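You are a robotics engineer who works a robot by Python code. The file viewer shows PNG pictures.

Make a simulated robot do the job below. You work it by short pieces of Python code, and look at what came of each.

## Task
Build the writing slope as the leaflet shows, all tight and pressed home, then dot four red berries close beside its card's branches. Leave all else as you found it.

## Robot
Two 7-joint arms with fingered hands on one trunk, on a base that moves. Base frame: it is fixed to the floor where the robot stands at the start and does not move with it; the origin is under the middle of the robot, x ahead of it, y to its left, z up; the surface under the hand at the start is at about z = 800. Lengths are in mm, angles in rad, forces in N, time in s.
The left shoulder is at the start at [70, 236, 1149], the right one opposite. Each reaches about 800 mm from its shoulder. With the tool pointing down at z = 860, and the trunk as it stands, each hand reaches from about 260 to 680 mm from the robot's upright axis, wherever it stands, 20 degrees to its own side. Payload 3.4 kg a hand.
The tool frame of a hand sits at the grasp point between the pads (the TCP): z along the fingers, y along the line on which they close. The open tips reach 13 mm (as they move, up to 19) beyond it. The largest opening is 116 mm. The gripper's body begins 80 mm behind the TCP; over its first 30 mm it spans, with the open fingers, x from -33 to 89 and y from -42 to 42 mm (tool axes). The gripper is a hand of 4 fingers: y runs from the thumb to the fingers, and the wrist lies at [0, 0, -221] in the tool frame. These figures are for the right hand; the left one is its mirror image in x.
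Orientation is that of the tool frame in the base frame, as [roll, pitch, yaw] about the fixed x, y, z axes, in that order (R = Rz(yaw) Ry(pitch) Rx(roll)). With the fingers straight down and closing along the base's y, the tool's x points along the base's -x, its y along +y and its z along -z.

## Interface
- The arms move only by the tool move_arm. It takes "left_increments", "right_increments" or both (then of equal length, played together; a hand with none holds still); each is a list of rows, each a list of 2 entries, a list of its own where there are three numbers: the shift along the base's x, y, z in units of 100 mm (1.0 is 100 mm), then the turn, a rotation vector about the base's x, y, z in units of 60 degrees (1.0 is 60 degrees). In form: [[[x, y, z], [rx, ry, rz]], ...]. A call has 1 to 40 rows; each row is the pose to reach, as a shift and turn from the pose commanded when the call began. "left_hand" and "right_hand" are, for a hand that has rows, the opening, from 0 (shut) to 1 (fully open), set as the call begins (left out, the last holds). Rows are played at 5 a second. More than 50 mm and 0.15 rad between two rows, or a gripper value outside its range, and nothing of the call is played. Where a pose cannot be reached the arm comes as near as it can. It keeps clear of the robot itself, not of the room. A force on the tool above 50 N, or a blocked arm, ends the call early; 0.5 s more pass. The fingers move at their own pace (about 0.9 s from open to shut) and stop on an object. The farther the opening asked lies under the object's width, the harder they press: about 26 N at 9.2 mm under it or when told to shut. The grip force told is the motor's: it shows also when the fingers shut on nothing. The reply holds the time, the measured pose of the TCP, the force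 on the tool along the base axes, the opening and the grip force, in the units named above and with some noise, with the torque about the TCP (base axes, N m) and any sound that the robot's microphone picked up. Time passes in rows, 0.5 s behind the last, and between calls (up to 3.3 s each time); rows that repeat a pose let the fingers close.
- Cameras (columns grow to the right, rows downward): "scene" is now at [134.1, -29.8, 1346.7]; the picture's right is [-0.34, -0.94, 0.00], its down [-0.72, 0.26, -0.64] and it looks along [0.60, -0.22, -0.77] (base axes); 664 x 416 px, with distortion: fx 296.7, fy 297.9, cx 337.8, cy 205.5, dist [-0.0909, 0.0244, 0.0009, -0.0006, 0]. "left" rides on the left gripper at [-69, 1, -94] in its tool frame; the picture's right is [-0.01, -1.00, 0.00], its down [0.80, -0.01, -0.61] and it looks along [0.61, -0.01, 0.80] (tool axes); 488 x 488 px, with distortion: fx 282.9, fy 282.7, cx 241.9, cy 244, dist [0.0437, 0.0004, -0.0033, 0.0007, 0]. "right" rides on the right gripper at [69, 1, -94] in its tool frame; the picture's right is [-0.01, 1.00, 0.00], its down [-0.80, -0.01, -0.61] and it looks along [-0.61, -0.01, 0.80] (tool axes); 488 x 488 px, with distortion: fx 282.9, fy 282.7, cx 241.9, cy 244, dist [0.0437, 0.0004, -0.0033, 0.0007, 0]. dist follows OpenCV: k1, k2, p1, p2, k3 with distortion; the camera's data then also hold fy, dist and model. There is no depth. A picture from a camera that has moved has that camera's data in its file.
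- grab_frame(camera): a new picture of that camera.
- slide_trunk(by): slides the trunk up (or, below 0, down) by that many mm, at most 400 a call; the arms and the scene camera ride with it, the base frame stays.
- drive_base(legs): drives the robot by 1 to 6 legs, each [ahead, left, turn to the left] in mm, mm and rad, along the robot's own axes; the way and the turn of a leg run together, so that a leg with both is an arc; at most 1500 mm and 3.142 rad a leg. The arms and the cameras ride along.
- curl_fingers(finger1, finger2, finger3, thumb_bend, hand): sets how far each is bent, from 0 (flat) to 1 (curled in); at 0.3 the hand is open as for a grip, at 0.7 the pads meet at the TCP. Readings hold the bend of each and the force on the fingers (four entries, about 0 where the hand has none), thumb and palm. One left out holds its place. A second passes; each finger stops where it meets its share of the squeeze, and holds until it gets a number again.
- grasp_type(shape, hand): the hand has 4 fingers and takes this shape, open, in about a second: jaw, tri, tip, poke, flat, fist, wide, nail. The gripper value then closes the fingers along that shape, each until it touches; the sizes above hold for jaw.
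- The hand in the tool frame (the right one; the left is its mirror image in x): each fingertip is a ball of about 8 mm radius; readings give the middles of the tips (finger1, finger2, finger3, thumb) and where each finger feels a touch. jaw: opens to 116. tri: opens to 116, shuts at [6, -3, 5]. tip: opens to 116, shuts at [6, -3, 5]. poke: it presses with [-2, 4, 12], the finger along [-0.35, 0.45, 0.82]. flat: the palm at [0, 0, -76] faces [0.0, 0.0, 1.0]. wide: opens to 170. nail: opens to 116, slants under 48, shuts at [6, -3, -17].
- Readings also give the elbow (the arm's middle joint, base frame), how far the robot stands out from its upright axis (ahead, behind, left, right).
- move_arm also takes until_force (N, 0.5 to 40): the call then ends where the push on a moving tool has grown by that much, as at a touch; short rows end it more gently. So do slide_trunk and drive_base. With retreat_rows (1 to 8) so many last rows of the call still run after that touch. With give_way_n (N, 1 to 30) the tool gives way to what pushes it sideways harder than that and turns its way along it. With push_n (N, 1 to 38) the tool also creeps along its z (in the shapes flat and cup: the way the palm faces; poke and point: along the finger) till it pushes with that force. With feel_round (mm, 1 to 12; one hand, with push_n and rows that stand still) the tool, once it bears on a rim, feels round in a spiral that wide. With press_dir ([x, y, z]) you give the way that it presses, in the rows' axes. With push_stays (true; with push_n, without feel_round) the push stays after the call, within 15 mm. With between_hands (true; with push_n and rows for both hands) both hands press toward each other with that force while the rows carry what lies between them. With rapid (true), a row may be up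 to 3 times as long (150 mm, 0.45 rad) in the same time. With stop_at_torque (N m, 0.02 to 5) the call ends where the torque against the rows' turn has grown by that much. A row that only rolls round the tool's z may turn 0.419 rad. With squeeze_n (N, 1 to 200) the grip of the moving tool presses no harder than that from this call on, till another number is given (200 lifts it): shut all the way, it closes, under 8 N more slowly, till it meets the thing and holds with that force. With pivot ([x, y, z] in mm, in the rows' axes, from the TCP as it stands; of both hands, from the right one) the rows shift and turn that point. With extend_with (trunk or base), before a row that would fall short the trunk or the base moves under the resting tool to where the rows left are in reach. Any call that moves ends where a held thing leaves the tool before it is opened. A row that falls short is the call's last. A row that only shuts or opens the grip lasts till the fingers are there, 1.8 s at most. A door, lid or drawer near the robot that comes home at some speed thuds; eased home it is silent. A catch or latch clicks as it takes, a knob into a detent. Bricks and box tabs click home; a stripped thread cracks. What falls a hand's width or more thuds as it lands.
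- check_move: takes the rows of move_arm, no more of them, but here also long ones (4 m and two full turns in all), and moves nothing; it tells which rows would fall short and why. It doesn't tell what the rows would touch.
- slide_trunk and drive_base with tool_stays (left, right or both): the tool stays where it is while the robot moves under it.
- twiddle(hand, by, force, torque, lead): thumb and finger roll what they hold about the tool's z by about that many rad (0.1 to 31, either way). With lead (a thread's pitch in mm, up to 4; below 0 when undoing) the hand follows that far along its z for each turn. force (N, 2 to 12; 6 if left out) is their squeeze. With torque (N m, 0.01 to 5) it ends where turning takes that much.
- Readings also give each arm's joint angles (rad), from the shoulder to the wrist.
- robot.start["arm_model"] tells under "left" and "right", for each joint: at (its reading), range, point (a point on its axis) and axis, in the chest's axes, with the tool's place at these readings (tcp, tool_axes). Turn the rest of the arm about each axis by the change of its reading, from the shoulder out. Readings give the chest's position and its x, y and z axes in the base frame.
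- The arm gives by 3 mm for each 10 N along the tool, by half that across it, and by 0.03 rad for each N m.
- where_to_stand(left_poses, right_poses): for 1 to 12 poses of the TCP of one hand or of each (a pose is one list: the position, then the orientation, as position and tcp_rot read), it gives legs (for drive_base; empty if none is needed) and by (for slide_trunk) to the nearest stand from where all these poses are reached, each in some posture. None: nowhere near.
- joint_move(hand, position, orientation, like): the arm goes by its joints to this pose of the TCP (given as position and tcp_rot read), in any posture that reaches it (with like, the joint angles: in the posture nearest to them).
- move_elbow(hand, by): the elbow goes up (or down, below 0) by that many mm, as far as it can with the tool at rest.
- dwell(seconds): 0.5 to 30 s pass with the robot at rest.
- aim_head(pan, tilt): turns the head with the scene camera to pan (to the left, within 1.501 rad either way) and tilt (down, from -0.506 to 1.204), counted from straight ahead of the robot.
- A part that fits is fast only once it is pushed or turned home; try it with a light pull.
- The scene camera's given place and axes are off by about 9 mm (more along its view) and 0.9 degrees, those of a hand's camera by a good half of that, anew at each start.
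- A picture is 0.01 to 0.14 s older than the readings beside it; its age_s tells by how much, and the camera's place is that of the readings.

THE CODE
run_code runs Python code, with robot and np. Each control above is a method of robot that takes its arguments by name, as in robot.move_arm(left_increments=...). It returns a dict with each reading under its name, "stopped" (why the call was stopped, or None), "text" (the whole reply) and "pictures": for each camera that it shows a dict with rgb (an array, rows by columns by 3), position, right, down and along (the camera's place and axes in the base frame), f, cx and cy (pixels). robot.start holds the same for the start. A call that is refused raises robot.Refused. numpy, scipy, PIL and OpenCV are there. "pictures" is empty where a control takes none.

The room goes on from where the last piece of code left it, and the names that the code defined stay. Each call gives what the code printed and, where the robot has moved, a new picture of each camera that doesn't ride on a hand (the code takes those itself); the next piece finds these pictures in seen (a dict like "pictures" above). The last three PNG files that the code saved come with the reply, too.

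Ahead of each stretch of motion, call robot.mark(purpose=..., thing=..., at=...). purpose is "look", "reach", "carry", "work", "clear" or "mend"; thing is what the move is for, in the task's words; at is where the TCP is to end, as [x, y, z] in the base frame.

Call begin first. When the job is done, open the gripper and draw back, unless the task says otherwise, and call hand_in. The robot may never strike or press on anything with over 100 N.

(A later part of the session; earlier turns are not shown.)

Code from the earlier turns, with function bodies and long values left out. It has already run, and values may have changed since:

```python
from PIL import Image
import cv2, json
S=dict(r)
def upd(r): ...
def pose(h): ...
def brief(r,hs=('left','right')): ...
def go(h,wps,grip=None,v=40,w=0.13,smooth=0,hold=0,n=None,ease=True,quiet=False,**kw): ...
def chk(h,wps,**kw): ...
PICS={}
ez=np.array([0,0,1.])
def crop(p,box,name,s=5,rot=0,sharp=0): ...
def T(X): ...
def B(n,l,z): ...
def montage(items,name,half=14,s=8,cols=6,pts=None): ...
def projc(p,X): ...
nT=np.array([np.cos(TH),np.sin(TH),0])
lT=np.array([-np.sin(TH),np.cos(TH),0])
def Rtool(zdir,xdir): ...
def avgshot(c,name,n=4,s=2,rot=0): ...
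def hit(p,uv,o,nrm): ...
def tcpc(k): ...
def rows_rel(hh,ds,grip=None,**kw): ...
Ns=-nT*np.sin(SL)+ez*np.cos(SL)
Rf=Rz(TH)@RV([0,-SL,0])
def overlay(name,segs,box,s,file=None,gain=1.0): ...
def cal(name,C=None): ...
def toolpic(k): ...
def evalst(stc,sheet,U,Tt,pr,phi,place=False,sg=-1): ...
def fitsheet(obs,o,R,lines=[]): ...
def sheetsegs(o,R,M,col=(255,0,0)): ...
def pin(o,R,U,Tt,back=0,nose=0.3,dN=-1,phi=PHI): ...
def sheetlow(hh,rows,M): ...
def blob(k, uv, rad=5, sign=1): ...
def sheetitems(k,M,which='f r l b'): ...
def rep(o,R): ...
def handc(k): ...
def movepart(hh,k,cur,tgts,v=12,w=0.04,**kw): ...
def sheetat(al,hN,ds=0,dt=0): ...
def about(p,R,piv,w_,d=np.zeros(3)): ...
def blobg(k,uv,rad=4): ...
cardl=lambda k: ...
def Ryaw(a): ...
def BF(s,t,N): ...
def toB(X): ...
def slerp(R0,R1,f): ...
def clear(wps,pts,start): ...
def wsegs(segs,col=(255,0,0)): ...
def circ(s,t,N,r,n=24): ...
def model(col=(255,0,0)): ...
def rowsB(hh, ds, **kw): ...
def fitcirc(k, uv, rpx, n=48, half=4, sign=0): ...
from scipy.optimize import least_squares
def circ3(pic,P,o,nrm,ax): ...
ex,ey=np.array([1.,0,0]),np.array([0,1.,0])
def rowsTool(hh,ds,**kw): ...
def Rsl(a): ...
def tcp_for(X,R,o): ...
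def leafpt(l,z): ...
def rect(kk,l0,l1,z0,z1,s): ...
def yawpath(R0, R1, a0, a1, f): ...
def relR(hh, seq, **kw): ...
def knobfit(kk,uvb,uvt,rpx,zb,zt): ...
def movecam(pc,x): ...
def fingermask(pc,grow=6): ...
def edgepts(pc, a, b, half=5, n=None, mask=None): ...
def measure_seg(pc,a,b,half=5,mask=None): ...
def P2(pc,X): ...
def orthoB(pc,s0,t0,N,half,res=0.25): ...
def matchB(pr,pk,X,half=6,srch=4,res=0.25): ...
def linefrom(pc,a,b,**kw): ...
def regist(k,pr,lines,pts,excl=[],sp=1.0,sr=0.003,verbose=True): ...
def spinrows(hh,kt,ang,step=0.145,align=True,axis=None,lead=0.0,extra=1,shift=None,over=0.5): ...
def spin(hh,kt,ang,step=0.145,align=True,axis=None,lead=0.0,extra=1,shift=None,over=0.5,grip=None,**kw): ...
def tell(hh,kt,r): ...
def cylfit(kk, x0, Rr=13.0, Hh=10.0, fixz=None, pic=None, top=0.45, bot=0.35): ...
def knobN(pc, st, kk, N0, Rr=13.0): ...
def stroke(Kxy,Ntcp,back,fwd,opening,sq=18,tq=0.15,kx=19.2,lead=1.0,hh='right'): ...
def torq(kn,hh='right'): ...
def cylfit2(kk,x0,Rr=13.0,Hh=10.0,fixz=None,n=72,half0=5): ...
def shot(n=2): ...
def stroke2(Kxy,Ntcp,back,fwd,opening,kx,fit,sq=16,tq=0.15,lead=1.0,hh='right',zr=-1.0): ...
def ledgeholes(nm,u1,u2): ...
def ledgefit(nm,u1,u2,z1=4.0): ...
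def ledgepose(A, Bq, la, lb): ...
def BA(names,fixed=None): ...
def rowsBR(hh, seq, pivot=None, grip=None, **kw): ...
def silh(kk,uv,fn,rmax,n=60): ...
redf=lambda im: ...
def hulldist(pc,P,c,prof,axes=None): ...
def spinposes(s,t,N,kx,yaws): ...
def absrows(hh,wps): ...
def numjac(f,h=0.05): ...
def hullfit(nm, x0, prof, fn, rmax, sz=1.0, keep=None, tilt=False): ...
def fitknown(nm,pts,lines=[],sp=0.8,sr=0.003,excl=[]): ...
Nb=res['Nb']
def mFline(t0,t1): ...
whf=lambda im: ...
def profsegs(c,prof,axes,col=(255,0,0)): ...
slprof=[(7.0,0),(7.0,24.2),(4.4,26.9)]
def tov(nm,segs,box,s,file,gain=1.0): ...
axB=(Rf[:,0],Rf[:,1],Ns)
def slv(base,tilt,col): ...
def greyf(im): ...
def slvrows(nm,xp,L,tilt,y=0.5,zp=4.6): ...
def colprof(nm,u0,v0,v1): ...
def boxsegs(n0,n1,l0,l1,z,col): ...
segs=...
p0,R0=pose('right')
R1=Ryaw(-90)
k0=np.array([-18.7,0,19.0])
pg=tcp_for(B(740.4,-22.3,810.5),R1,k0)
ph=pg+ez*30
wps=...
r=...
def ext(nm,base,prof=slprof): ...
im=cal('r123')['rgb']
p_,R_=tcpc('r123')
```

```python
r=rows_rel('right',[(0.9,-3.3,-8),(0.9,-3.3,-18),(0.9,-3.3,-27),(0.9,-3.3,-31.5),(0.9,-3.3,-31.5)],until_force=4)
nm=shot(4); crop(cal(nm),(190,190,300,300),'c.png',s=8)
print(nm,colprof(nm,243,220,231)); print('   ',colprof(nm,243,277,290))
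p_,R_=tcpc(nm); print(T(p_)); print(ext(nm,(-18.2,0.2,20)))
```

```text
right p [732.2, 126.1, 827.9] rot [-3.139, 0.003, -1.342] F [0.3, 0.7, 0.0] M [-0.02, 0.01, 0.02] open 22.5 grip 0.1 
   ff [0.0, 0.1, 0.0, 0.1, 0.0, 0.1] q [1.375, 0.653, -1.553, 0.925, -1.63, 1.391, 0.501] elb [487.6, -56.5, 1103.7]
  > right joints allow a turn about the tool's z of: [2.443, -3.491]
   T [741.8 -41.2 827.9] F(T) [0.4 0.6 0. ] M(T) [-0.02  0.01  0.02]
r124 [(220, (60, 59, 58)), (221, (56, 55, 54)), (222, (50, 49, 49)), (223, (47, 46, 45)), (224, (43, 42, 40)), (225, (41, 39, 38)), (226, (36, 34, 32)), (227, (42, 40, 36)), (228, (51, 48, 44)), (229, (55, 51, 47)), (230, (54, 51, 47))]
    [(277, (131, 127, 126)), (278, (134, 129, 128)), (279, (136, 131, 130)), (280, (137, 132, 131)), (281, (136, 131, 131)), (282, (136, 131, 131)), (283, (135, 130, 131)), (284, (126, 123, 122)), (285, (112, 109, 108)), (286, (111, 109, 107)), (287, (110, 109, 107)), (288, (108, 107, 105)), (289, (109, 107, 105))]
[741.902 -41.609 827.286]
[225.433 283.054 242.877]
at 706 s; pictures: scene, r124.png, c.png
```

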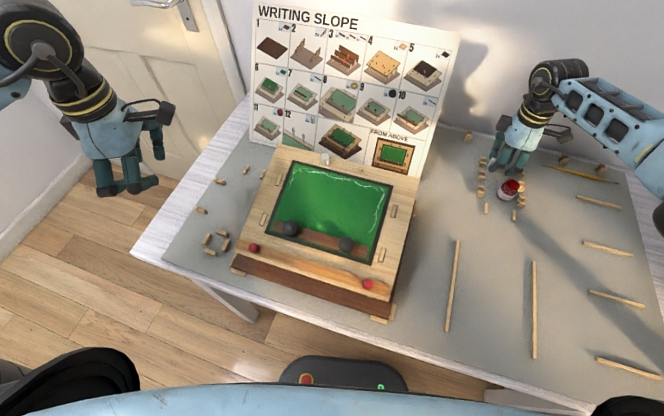

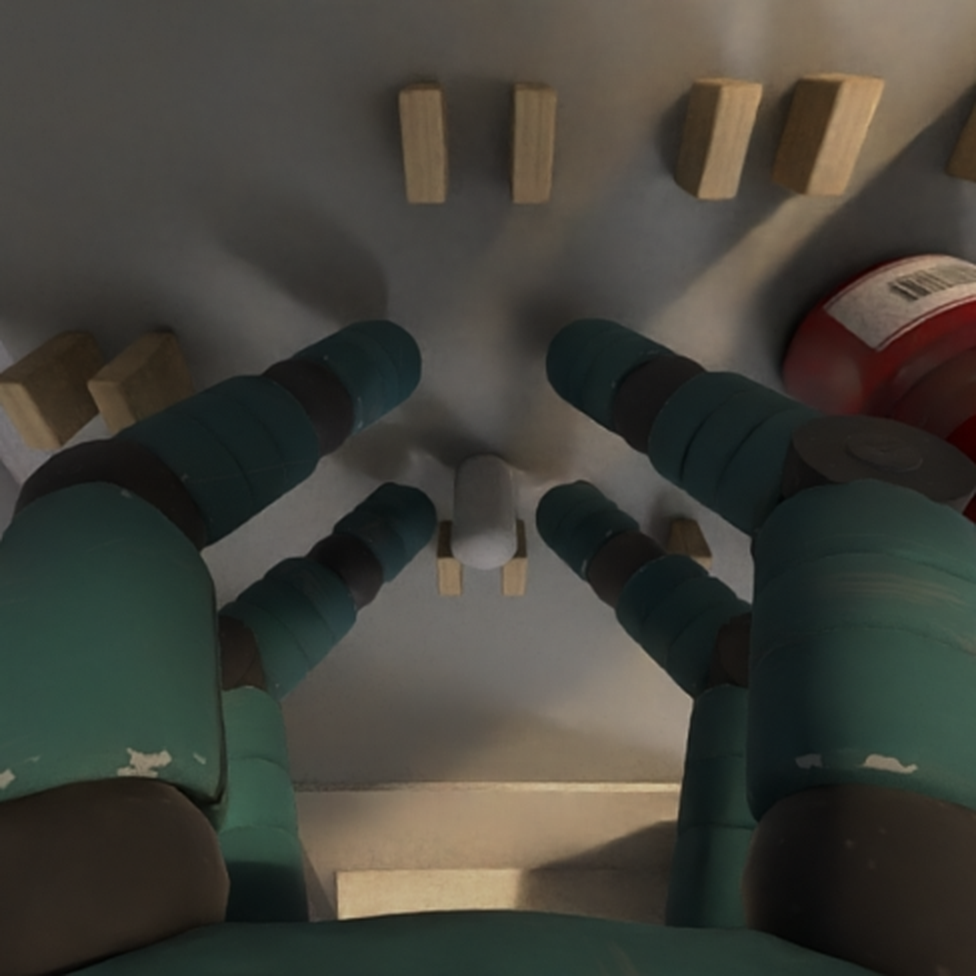

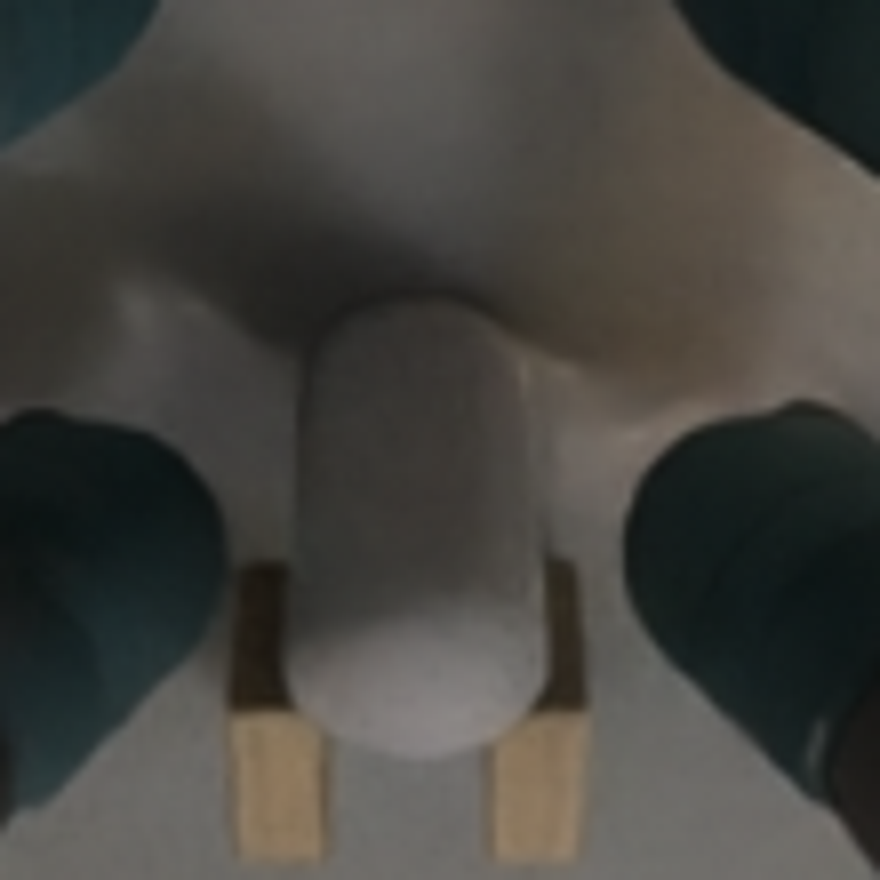

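```python
r=rows_rel('right',[(0,0,0)]*4,grip=0.0,squeeze_n=14)
ff=S['right_finger forces']
if ff[1]>7 and ff[2]>7:
    kt=np.array([-18.0,0.4,19.0])
    p0,R0=pose('right'); R1=Rsl(-90)
    ph=tcp_for(BF(99.3,-35.5,Nb+7+20),R1,kt)
    wps=[(p0+ez*30,R0),(B(730,-30,905),R0),(B(640,70,965),slerp(R0,R1,0.4)),(B(550,175,985),slerp(R0,R1,0.9)),(ph+Ns*12,R1),(ph,R1)]
    r=chk('right',wps,v=40,smooth=1)
    if 'every row' in r['text']:
        robot.mark(purpose='carry',thing='second white sleeve',at=[float(v) for v in tcp_for(BF(99.3,-35.5,Nb),R1,kt)])
        r=go('right',wps,v=40,smooth=1,hold=2)
        nm=shot(4); print(nm); crop(cal(nm),(190,180,300,290),'c.png',s=8)
        print(colprof(nm,243,222,231)); print('   ',colprof(nm,243,277,290))
        p_,R_=tcpc(nm); p,R=pose('right'); print(toB(p_+R_@kt).round(1),toB(p+R@kt).round(1))
```

```text
right p [732.4, 126.3, 827.9] rot [-3.139, 0.003, -1.342] F [-0.4, 0.2, -0.4] M [0.0, 0.01, 0.01] open 1.5 grip 13.1 
   ff [0.0, 13.8, 13.8, 0.1, 0.0, 0.0] q [1.375, 0.653, -1.553, 0.923, -1.63, 1.391, 0.501] elb [488.0, -55.7, 1104.8]
  > left_mean force: [0.05, 0.04, 0.03]
  > right_mean force: [-0.02, -0.3, 0.04]
  > right_touch: [-, [-17.7, 6.0, 5.6], [-17.8, -8.4, 4.8], -]
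  > right joints allow a turn about the tool's z of: [2.443, -3.491]
   T [742.1 -41.  827.9] F(T) [-0.3  0.3 -0.4] M(T) [0.   0.01 0.01]
12 rows: every row is in reach
right fingertips at the last pose, as now bent (base frame): [[470.0, 322.0, 955.0], [457.0, 358.0, 953.0], [480.0, 363.0, 959.0], [480.0, 325.0, 959.0]]
right p [469.0, 340.8, 962.1] rot [-2.886, 0.001, -1.35] F [-0.1, 0.1, 0.5] M [0.02, 0.0, 0.04] open 1.5 grip 14.5 
   ff [0.0, 13.6, 13.2, 0.1, 0.0, 0.1] q [1.653, 0.349, -1.569, 1.799, -1.745, 1.609, 1.677] elb [484.8, 29.8, 1172.5]
  > left_mean force: [0.15, 0.0, 0.16]
  > right_mean force: [0.11, -0.03, -0.04]
  > right_touch: [-, [-18.0, 5.7, 4.6], [-16.3, -7.5, 4.5], -]
  > right joints allow a turn about the tool's z of: [1.396, -4.538]
r125
[(222, (157, 133, 102)), (223, (158, 135, 106)), (224, (153, 134, 108)), (225, (114, 100, 80)), (226, (94, 84, 69)), (227, (94, 87, 75)), (228, (94, 88, 76)), (229, (94, 89, 77)), (230, (96, 90, 78))]
    [(277, (146, 144, 143)), (278, (149, 146, 145)), (279, (151, 148, 147)), (280, (153, 149, 147)), (281, (157, 150, 144)), (282, (157, 145, 135)), (283, (143, 125, 107)), (284, (136, 115, 91)), (285, (132, 111, 85)), (286, (128, 109, 84)), (287, (121, 105, 82)), (288, (116, 104, 83)), (289, (114, 103, 84))]
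[ 98.6 -36.6  30.3] [ 97.5 -38.2  31.5]
at 711 s; pictures: scene, r125.png, c.png
```

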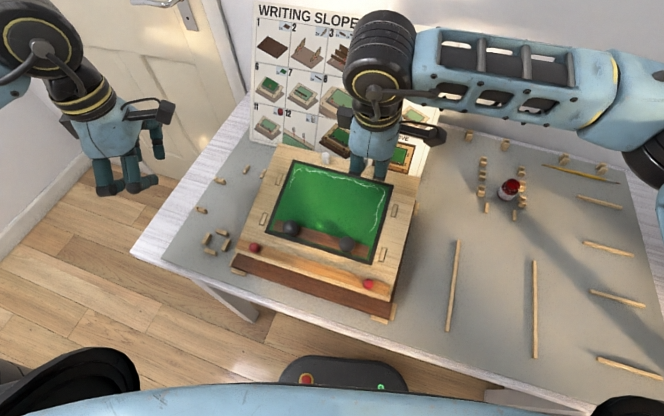

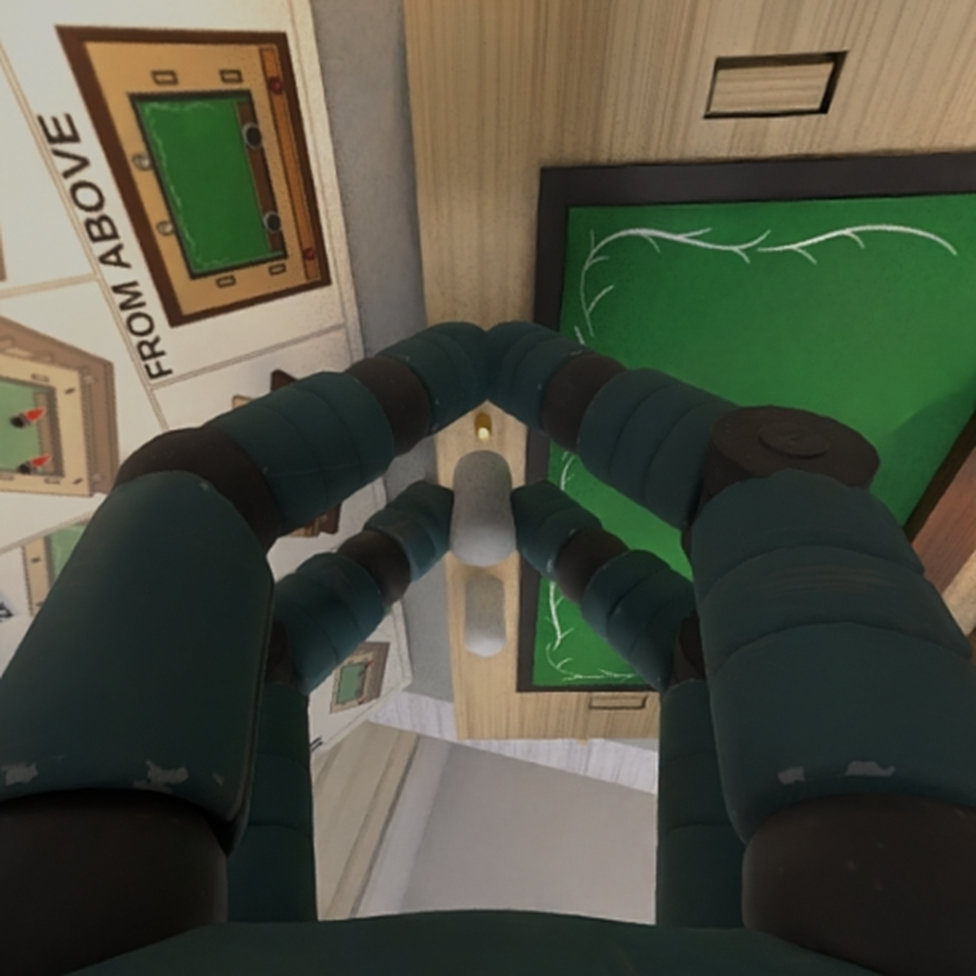

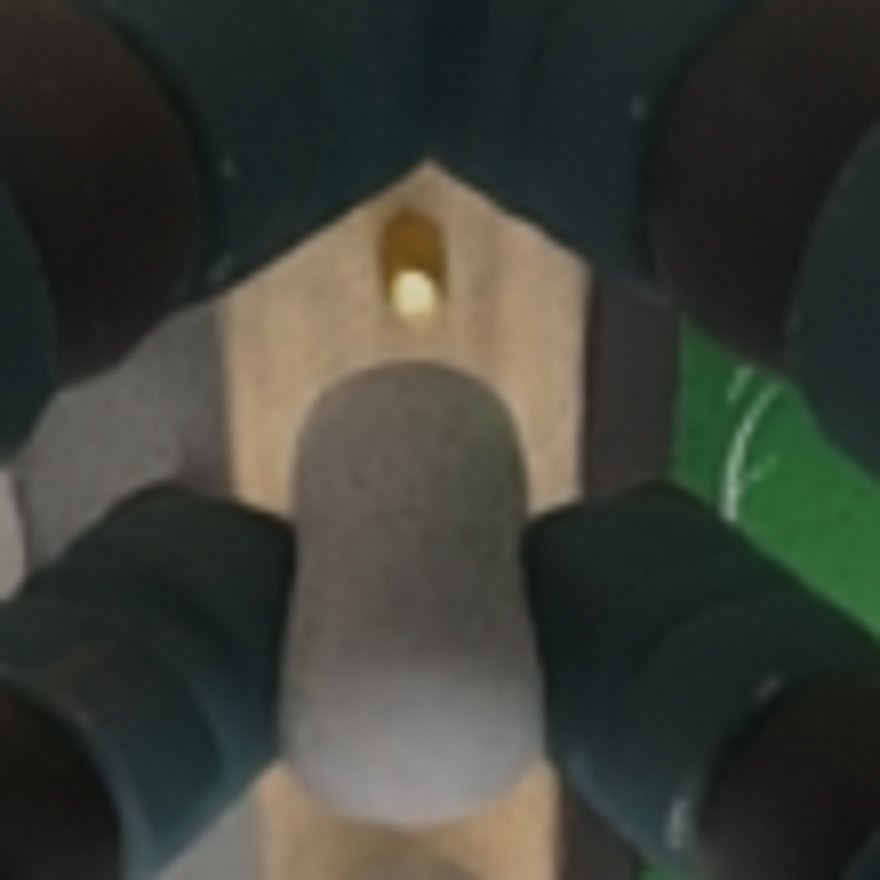

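```python
montage([('r125',(270.2,83.6),'BR'),('r125',(258.4,345.2),'BL'),('r125',(241.1,211),'pin'),('r125',(285,103),'cardBR'),('r125',(266.3,342),'cardBL'),('r125',(242,308),'S1')],'m.png',half=12,s=14,cols=3)
pc=cal('r125'); p_,R_=tcpc('r125'); kt=np.array([-17.2,-0.6,19.0])
print(ext('r125',kt),'sleeve',toB(p_+R_@kt).round(1))
for dN in (-2,-1,0,1,2):
    H_=lambda uv,N:toB(hit(pc,uv,BF(0,0,N+dN),Ns)).round(1)[:2]
    a,b=H_((270.2,83.6),Nb+2),H_((258.4,345.2),Nb+2)
    print(dN,'mat',a,b,round(b[1]-a[1],1),'pin near edge',H_((241.1,205.4),Nb),'tip',H_((241.3,216.4),Nb+7),'S1 near',H_((242,285.8),Nb))
```

```text
[224.859 283.091 240.953] sleeve [ 99.6 -37.4  30.3]
-2 mat [ 86.3 -97.4] [86.3 98.6] 196.0 pin near edge [ 99.4 -37.4] tip [ 99.4 -34.4] S1 near [99.6 28. ]
-1 mat [ 86.3 -97.6] [86.4 97.1] 194.7 pin near edge [ 99.4 -37.9] tip [ 99.4 -35. ] S1 near [99.6 27. ]
0 mat [ 86.4 -97.7] [86.5 95.5] 193.2 pin near edge [ 99.4 -38.5] tip [ 99.4 -35.7] S1 near [99.6 25.9]
1 mat [ 86.5 -97.9] [86.6 94. ] 191.9 pin near edge [ 99.4 -39.1] tip [ 99.4 -36.3] S1 near [99.6 24.9]
2 mat [ 86.6 -98.1] [86.7 92.4] 190.5 pin near edge [ 99.4 -39.7] tip [ 99.4 -36.9] S1 near [99.6 23.9]
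at 711 s; pictures: m.png
```

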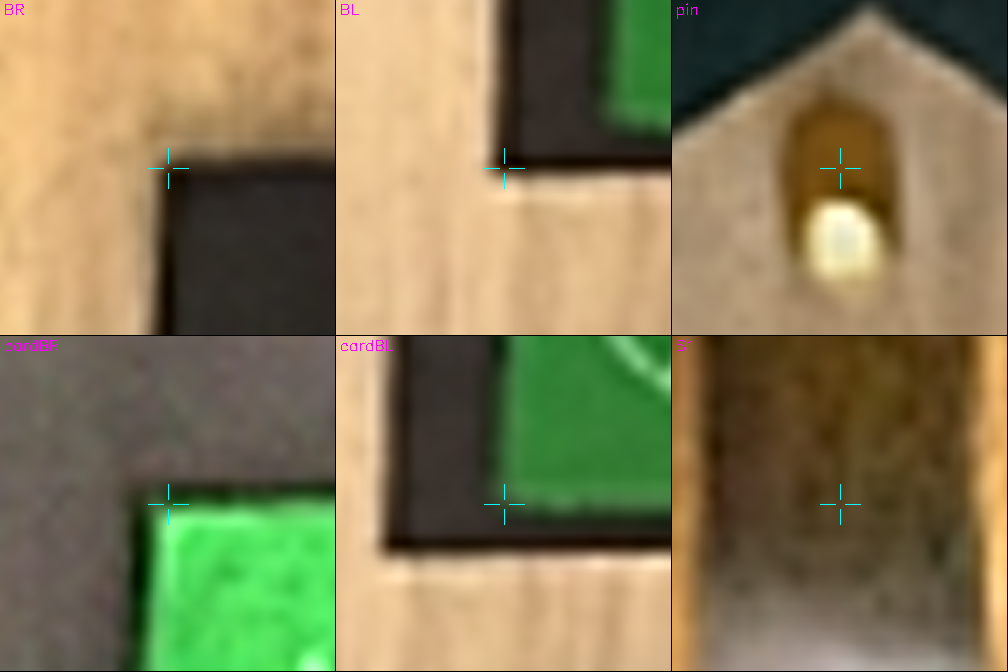

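```python
robot.mark(purpose='carry',thing='second white sleeve onto the right back pin',at=[float(v) for v in tcp_for(BF(99.4,-35,Nb),Rsl(-90),kt)])
ds,dt=-0.2,2.6
seq=[(ds,dt,-5),(ds,dt,-10),(ds,dt,-15),(ds,dt,-18.5),(ds,dt,-21)]+[(ds,dt,-21-1.5*i) for i in range(1,9)]
r=rowsBR('right',seq,pivot=kt,until_force=3)
print(S['right_touch'])
nm=shot(3); crop(cal(nm),(190,190,300,300),'c.png',s=8)
print(nm,colprof(nm,241,220,231)); print('   ',colprof(nm,241,275,290))
p_,R_=tcpc(nm); print(toB(p_+R_@kt).round(1))
```

```text
t 714 yaw -90 q7 1.663 at [ 99.4 -36.3   3.5] F [ 1.1 -0.4  1.3] Mk [-0.027  0.043 -0.009] ff [0.1, 0.0, 0.0, 0.0, 0.0, 0.0] open 0.0 stopped in row 12 (right hand): the force on the tool changed by as much as was asked; the commanded pose now lies on the row's line, as far along as the tool got
[None, [-18.0, 5.7, 4.6], [-16.3, -7.5, 4.5], None]
r126 [(220, (57, 45, 31)), (221, (56, 44, 31)), (222, (56, 45, 31)), (223, (54, 44, 31)), (224, (52, 43, 30)), (225, (51, 41, 29)), (226, (51, 41, 29)), (227, (53, 43, 32)), (228, (54, 44, 32)), (229, (53, 44, 31)), (230, (53, 43, 30))]
    [(275, (54, 64, 59)), (276, (86, 89, 77)), (277, (136, 128, 109)), (278, (161, 144, 120)), (279, (169, 148, 120)), (280, (174, 150, 122)), (281, (175, 151, 121)), (282, (177, 153, 122)), (283, (178, 155, 124)), (284, (178, 155, 123)), (285, (179, 156, 124)), (286, (179, 156, 124)), (287, (178, 154, 123)), (288, (177, 154, 123)), (289, (177, 154, 123))]
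[101.5 -36.    3.5]
at 714 s; pictures: scene, r126.png, c.png
```

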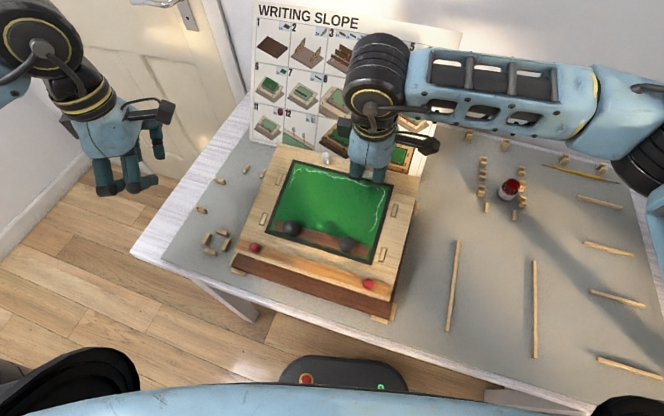

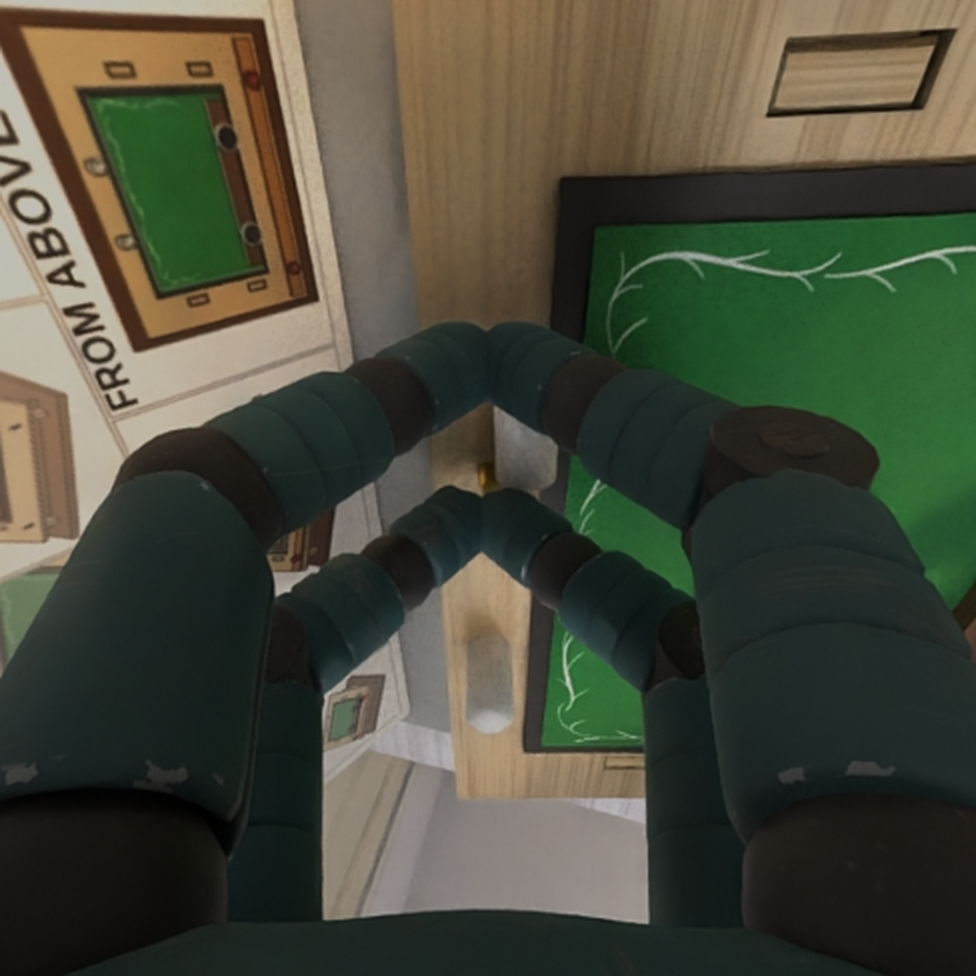

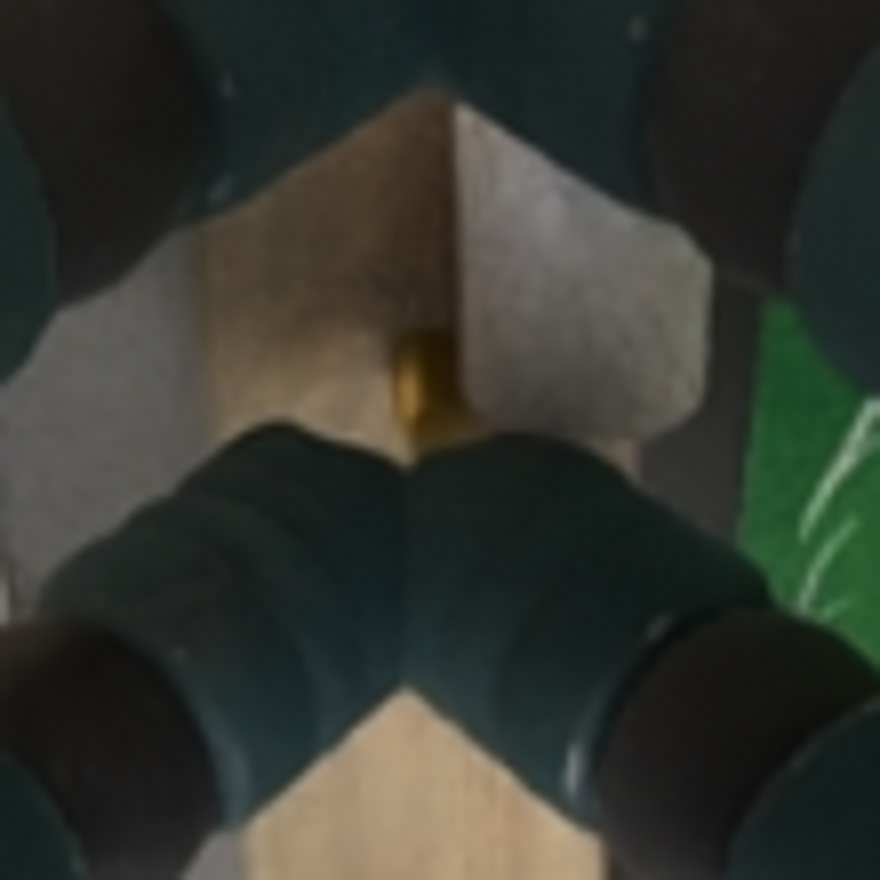

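```python
avgshot('scene','s70',n=8); avgshot('left','l67',n=4); nm=shot(6)
crop(cal('s70'),(330,140,410,210),'c.png',s=12,sharp=0.6)
a=cal(nm)['rgb']; b=((a/255)**0.65*255)
Image.fromarray(b.clip(0,255).astype('uint8')).crop((205,185,305,285)).resize((1000,1000),Image.BICUBIC).save('c2.png')
Image.open('l67.png').save('c3.png')
print(r['text'])
```

```text
time: 714.3
left_position: [248.2, 619.1, 988.7]
left_tcp_rot: [-3.14, -0.005, 2.233]
left_wrist_force: [-0.2, -0.5, 0.1]
left_moment: [-0.01, 0.0, 0.0]
left_opening: 31.8
left_grip_force: 0.1
left_shape: nail
left_bend: [0.62, 0.62, 0.63, 0.48]
left_finger forces: [0.0, 0.0, 0.1, 0.0, 0.0, 0.1]
left_fingertips: [[-18.6, 23.4, -17.2], [19.2, 24.4, -18.0], [18.4, -24.2, -17.2], [-18.9, -23.9, -16.7]]
left_joint angles: [1.375, 1.429, -1.155, 2.143, -1.477, 1.775, -2.217]
left_elbow: [-45.0, 666.9, 1146.4]
right_position: [476.3, 345.2, 935.3]
right_tcp_rot: [-2.886, 0.001, -1.35]
right_wrist_force: [0.8, -0.2, 1.5]
right_moment: [-0.01, 0.02, -0.03]
right_opening: 0.0
right_grip_force: 14.5
right_shape: tip
right_bend: [0.71, 0.72, 0.71, 0.72]
right_finger forces: [0.1, 0.0, 0.0, 0.0, 0.0, 0.0]
right_fingertips: [[19.1, 6.2, 3.9], [-18.7, 3.6, 3.1], [-18.7, -6.3, 3.2], [19.4, -4.9, 3.5]]
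right_joint angles: [1.609, 0.34, -1.607, 1.768, -1.794, 1.562, 1.663]
right_elbow: [485.3, 31.8, 1159.5]
right joints allow a turn about the tool's z of: [1.571, -4.538]
trunk travel left (down, up): [-656.0, 284.0]
robot x, y, heading: [46.5, 155.1, 0.455]
stands out: [512.0, 263.0, 572.0, 352.0]
chest position: [54.0, 158.6, 1149.1]
chest axes: [[0.8987, 0.4386, -0.0026], [-0.4386, 0.8987, -0.0012], [0.0018, 0.0022, 1.0]]
head pan, tilt: [0.099, 1.0]
stopped in row 12 (right hand): the force on the tool changed by as much as was asked; the commanded pose now lies on the row's line, as far along as the tool got
at 714 s; pictures: c.png, c2.png, c3.png
```

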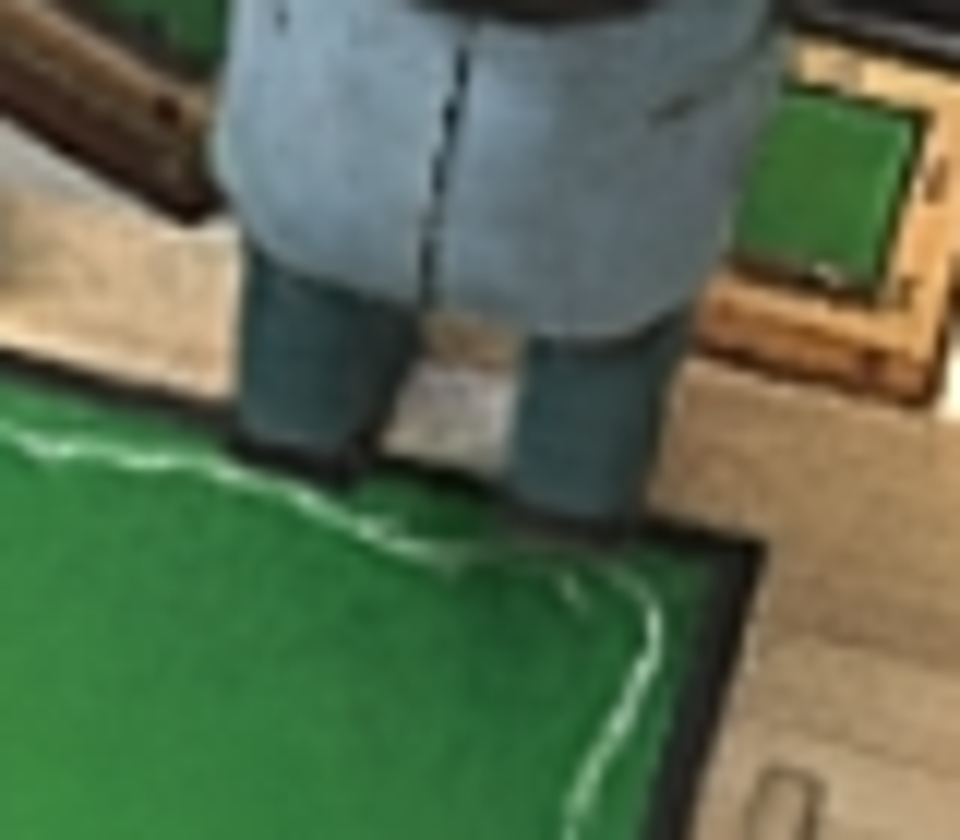

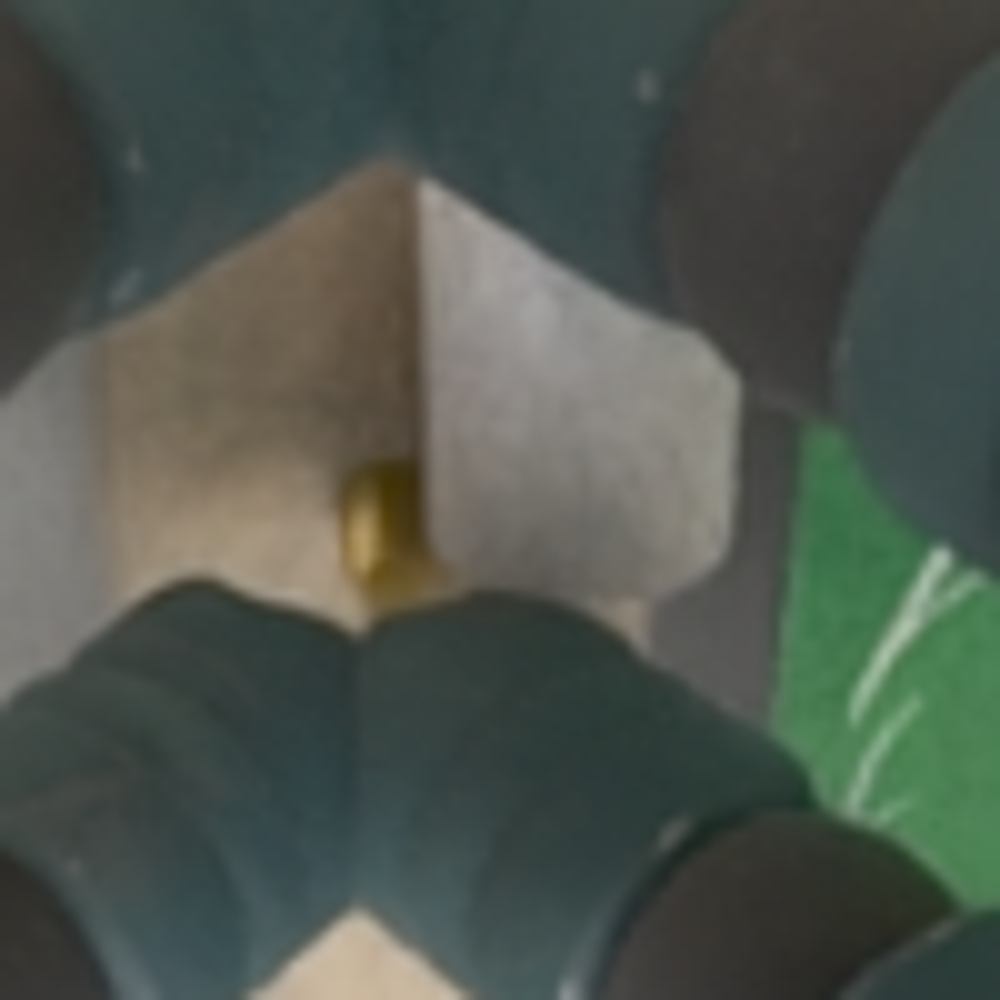

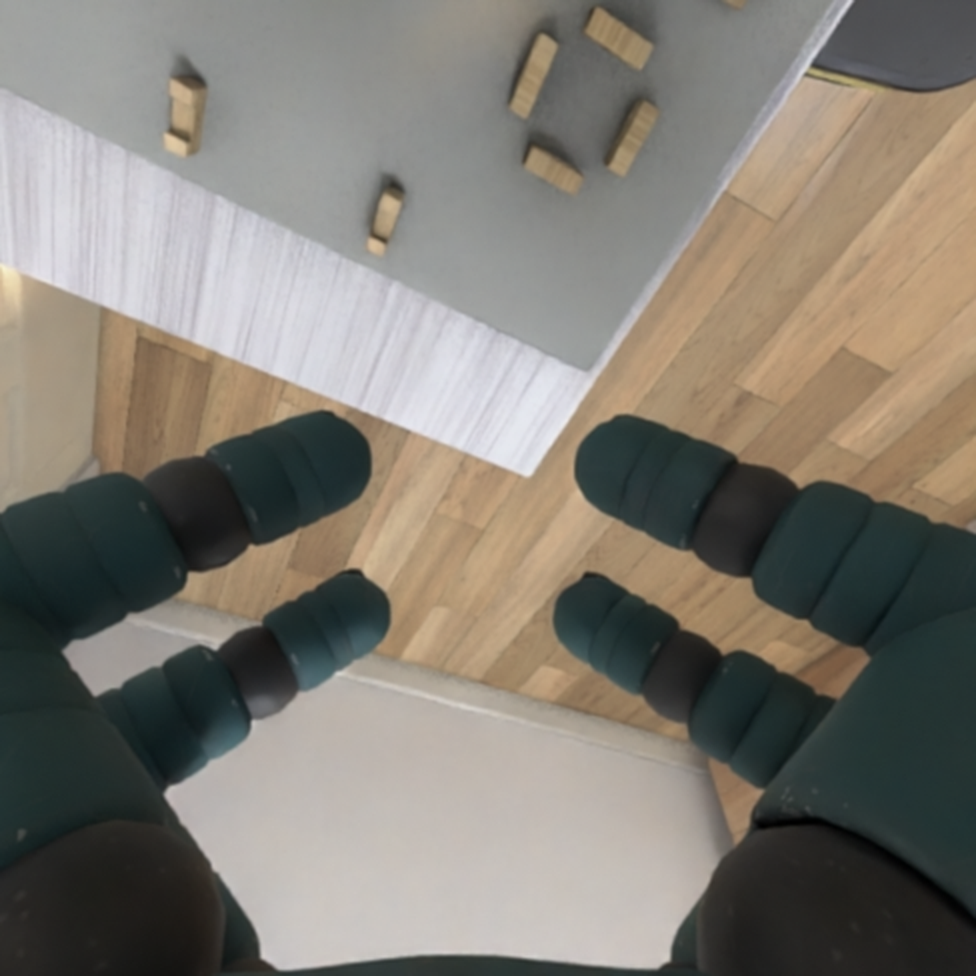

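```python
p0,R0=pose('right')
robot.mark(purpose='mend',thing='tipped white sleeve',at=[float(v) for v in p0+Ns*32])
r=rowsBR('right',[(0,0,3),(0,0,8),(-2,-5,17),(-6,-15,27),(-8,-22,32),(-8,-22,32)])
r=upd(robot.grasp_type(shape='nail',hand='right')); brief(r,('right',))
nm=shot(5); print(nm); crop(cal(nm),(190,150,310,270),'c.png',s=8)
```

```text
t 716 yaw -90 q7 1.7 at [ 90.4 -74.1  53.6] F [-0.5 -0.1  0.6] Mk [-0.    0.01 -0.01] ff [0.1, 0.0, 0.0, 0.0, 0.1, 0.0] open 0.0 None
right p [465.2, 321.6, 963.3] rot [-2.886, 0.001, -1.35] F [0.3, 0.1, 0.3] M [-0.01, -0.04, 0.0] open 114.6 grip 0.0 
   ff [0.0, 0.0, 0.1, 0.1, 0.0, 0.0] q [1.653, 0.415, -1.56, 1.89, -1.74, 1.621, 1.7] elb [489.7, 14.5, 1173.0]
r128
at 717 s; pictures: scene, r128.png, c.png
```

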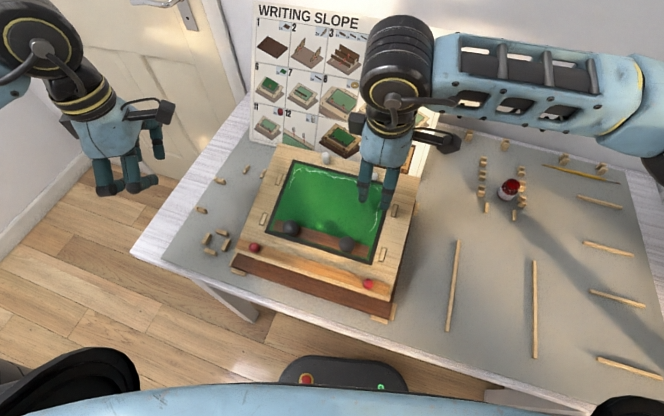

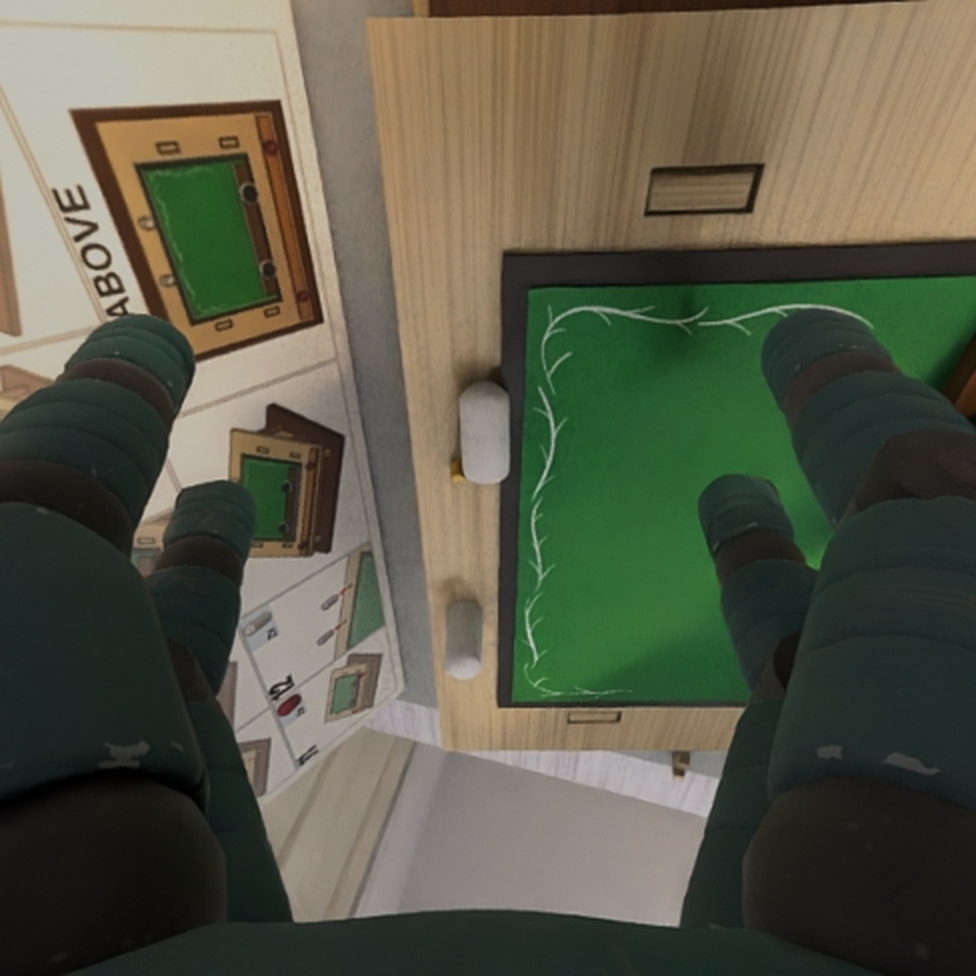

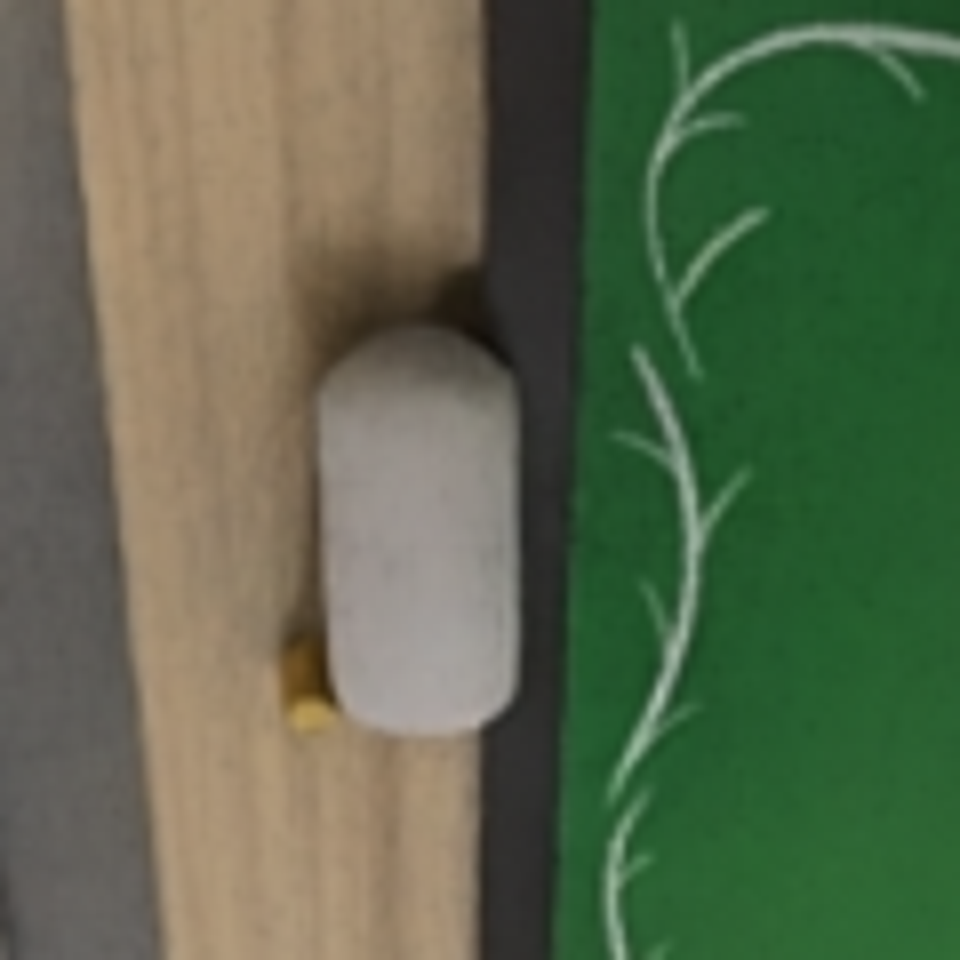

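```python
montage([('r128',(251.7,126.2),'BR'),('r128',(249,352.6),'BL'),('r128',(228.6,239),'pin'),('r128',(242,197),'dome'),('r128',(242,235),'base'),('r128',(231.5,320),'S1')],'m.png',half=16,s=11,cols=3)
MBR=(86.3,-97.7,Nb+2); MBL=(86.3,98.3,Nb+2)
pc,pt,Rt=fitknown('r128',[((251.7,126.2),MBR),((249,352.6),MBL)],sp=1.5)
print('pin tip',toB(hit(pc,(228.6,239.1),BF(0,0,Nb+7),Ns)).round(1),'tcp',toB(pt).round(1),toB(pose('right')[0]).round(1))
P=silh('r128',(242,216),lambda im:-abs(im[...,0]-im[...,2])/(im.sum(2)+1)*300+np.minimum(im[...,2],70),34,n=72)
def axs(a,sg): 
    e3=sg*(-np.cos(a)*Rf[:,1]+np.sin(a)*Rf[:,0]); return (Ns,np.cross(e3,Ns),e3)
for sg,t0 in ((1,-37),(-1,-63)):
    f=lambda x:hulldist(pc,P,BF(x[0],x[1],Nb+7),slprof,axs(x[2]*0.01,sg))
    s_=least_squares(f,[91,t0,0],loss='soft_l1',f_scale=0.3,jac=numjac(f)); print(sg,s_.x.round(2),np.mean(abs(s_.fun)).round(2))
    if sg==1: xs=s_.x
PICS['tmpp']=pc
def ovp(p,segs,box,s,file,gain=1.0):
    x0,y0,x1,y1=box
    M=np.array([[s,0,-(x0)*s+(s-1)/2],[0,s,-(y0)*s+(s-1)/2]],float)
    im=cv2.warpAffine(np.asarray(p['rgb'],np.float32),M,(int((x1-x0)*s),int((y1-y0)*s)),flags=cv2.INTER_CUBIC)
    im=(im*gain).clip(0,255).astype('uint8')
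    for col,Q in segs:
        Q=np.array(Q,float); uv=(projc(p,Q)@M[:,:2].T+M[:,2])
        if len(Q)>1:cv2.polylines(im,[np.round(uv*8).astype(np.int32)],False,col,1,cv2.LINE_AA,3)
        else:cv2.circle(im,tuple(np.round(uv[0]*8).astype(int)),20,col,-1,cv2.LINE_AA,3)
    if file: Image.fromarray(im).save(file)
    return im
del PICS['tmpp']
ovp(pc,profsegs(BF(xs[0],xs[1],Nb+7),slprof,axs(xs[2]*0.01,1))+profsegs(BF(99.4,-35,Nb),[(2.5,0),(2.5,6),(1.8,7)],axB,(0,255,255)),(205,180,280,255),12,'o.png',1.2)
Rh=Rtool(Rf[:,1],Ns); kn=np.array([-18.7-19.5,0,-15.7])
pp=tcp_for(BF(99.4,-35,Nb),Rh,kn); p0,R0=pose('right')
print(T(pp))
r=chk('right',[(pp+Ns*45,slerp(R0,Rh,0.5)),(pp+Ns*35,Rh),(pp,Rh)],v=30)
```

```text
r128 moved [-0.1  1.1  1.4] [0.001 0.    0.004] res [-0.   0.   0.1  0. ] []
pin tip [ 99.7 -34.    8.9] tcp [ 91.6 -73.   55.4] [ 90.5 -74.   53.7]
1 [ 91.19 -37.35   1.07] 0.34
-1 [ 91.43 -62.03   0.76] 0.52
[537.526 263.9   952.491]
27 rows: every row is in reach
right fingertips at the last pose, as now bent (base frame): [[516.0, 395.0, 987.0], [523.0, 397.0, 950.0], [411.0, 370.0, 918.0], [400.0, 368.0, 954.0]]
at 717 s; pictures: scene, m.png, o.png
```

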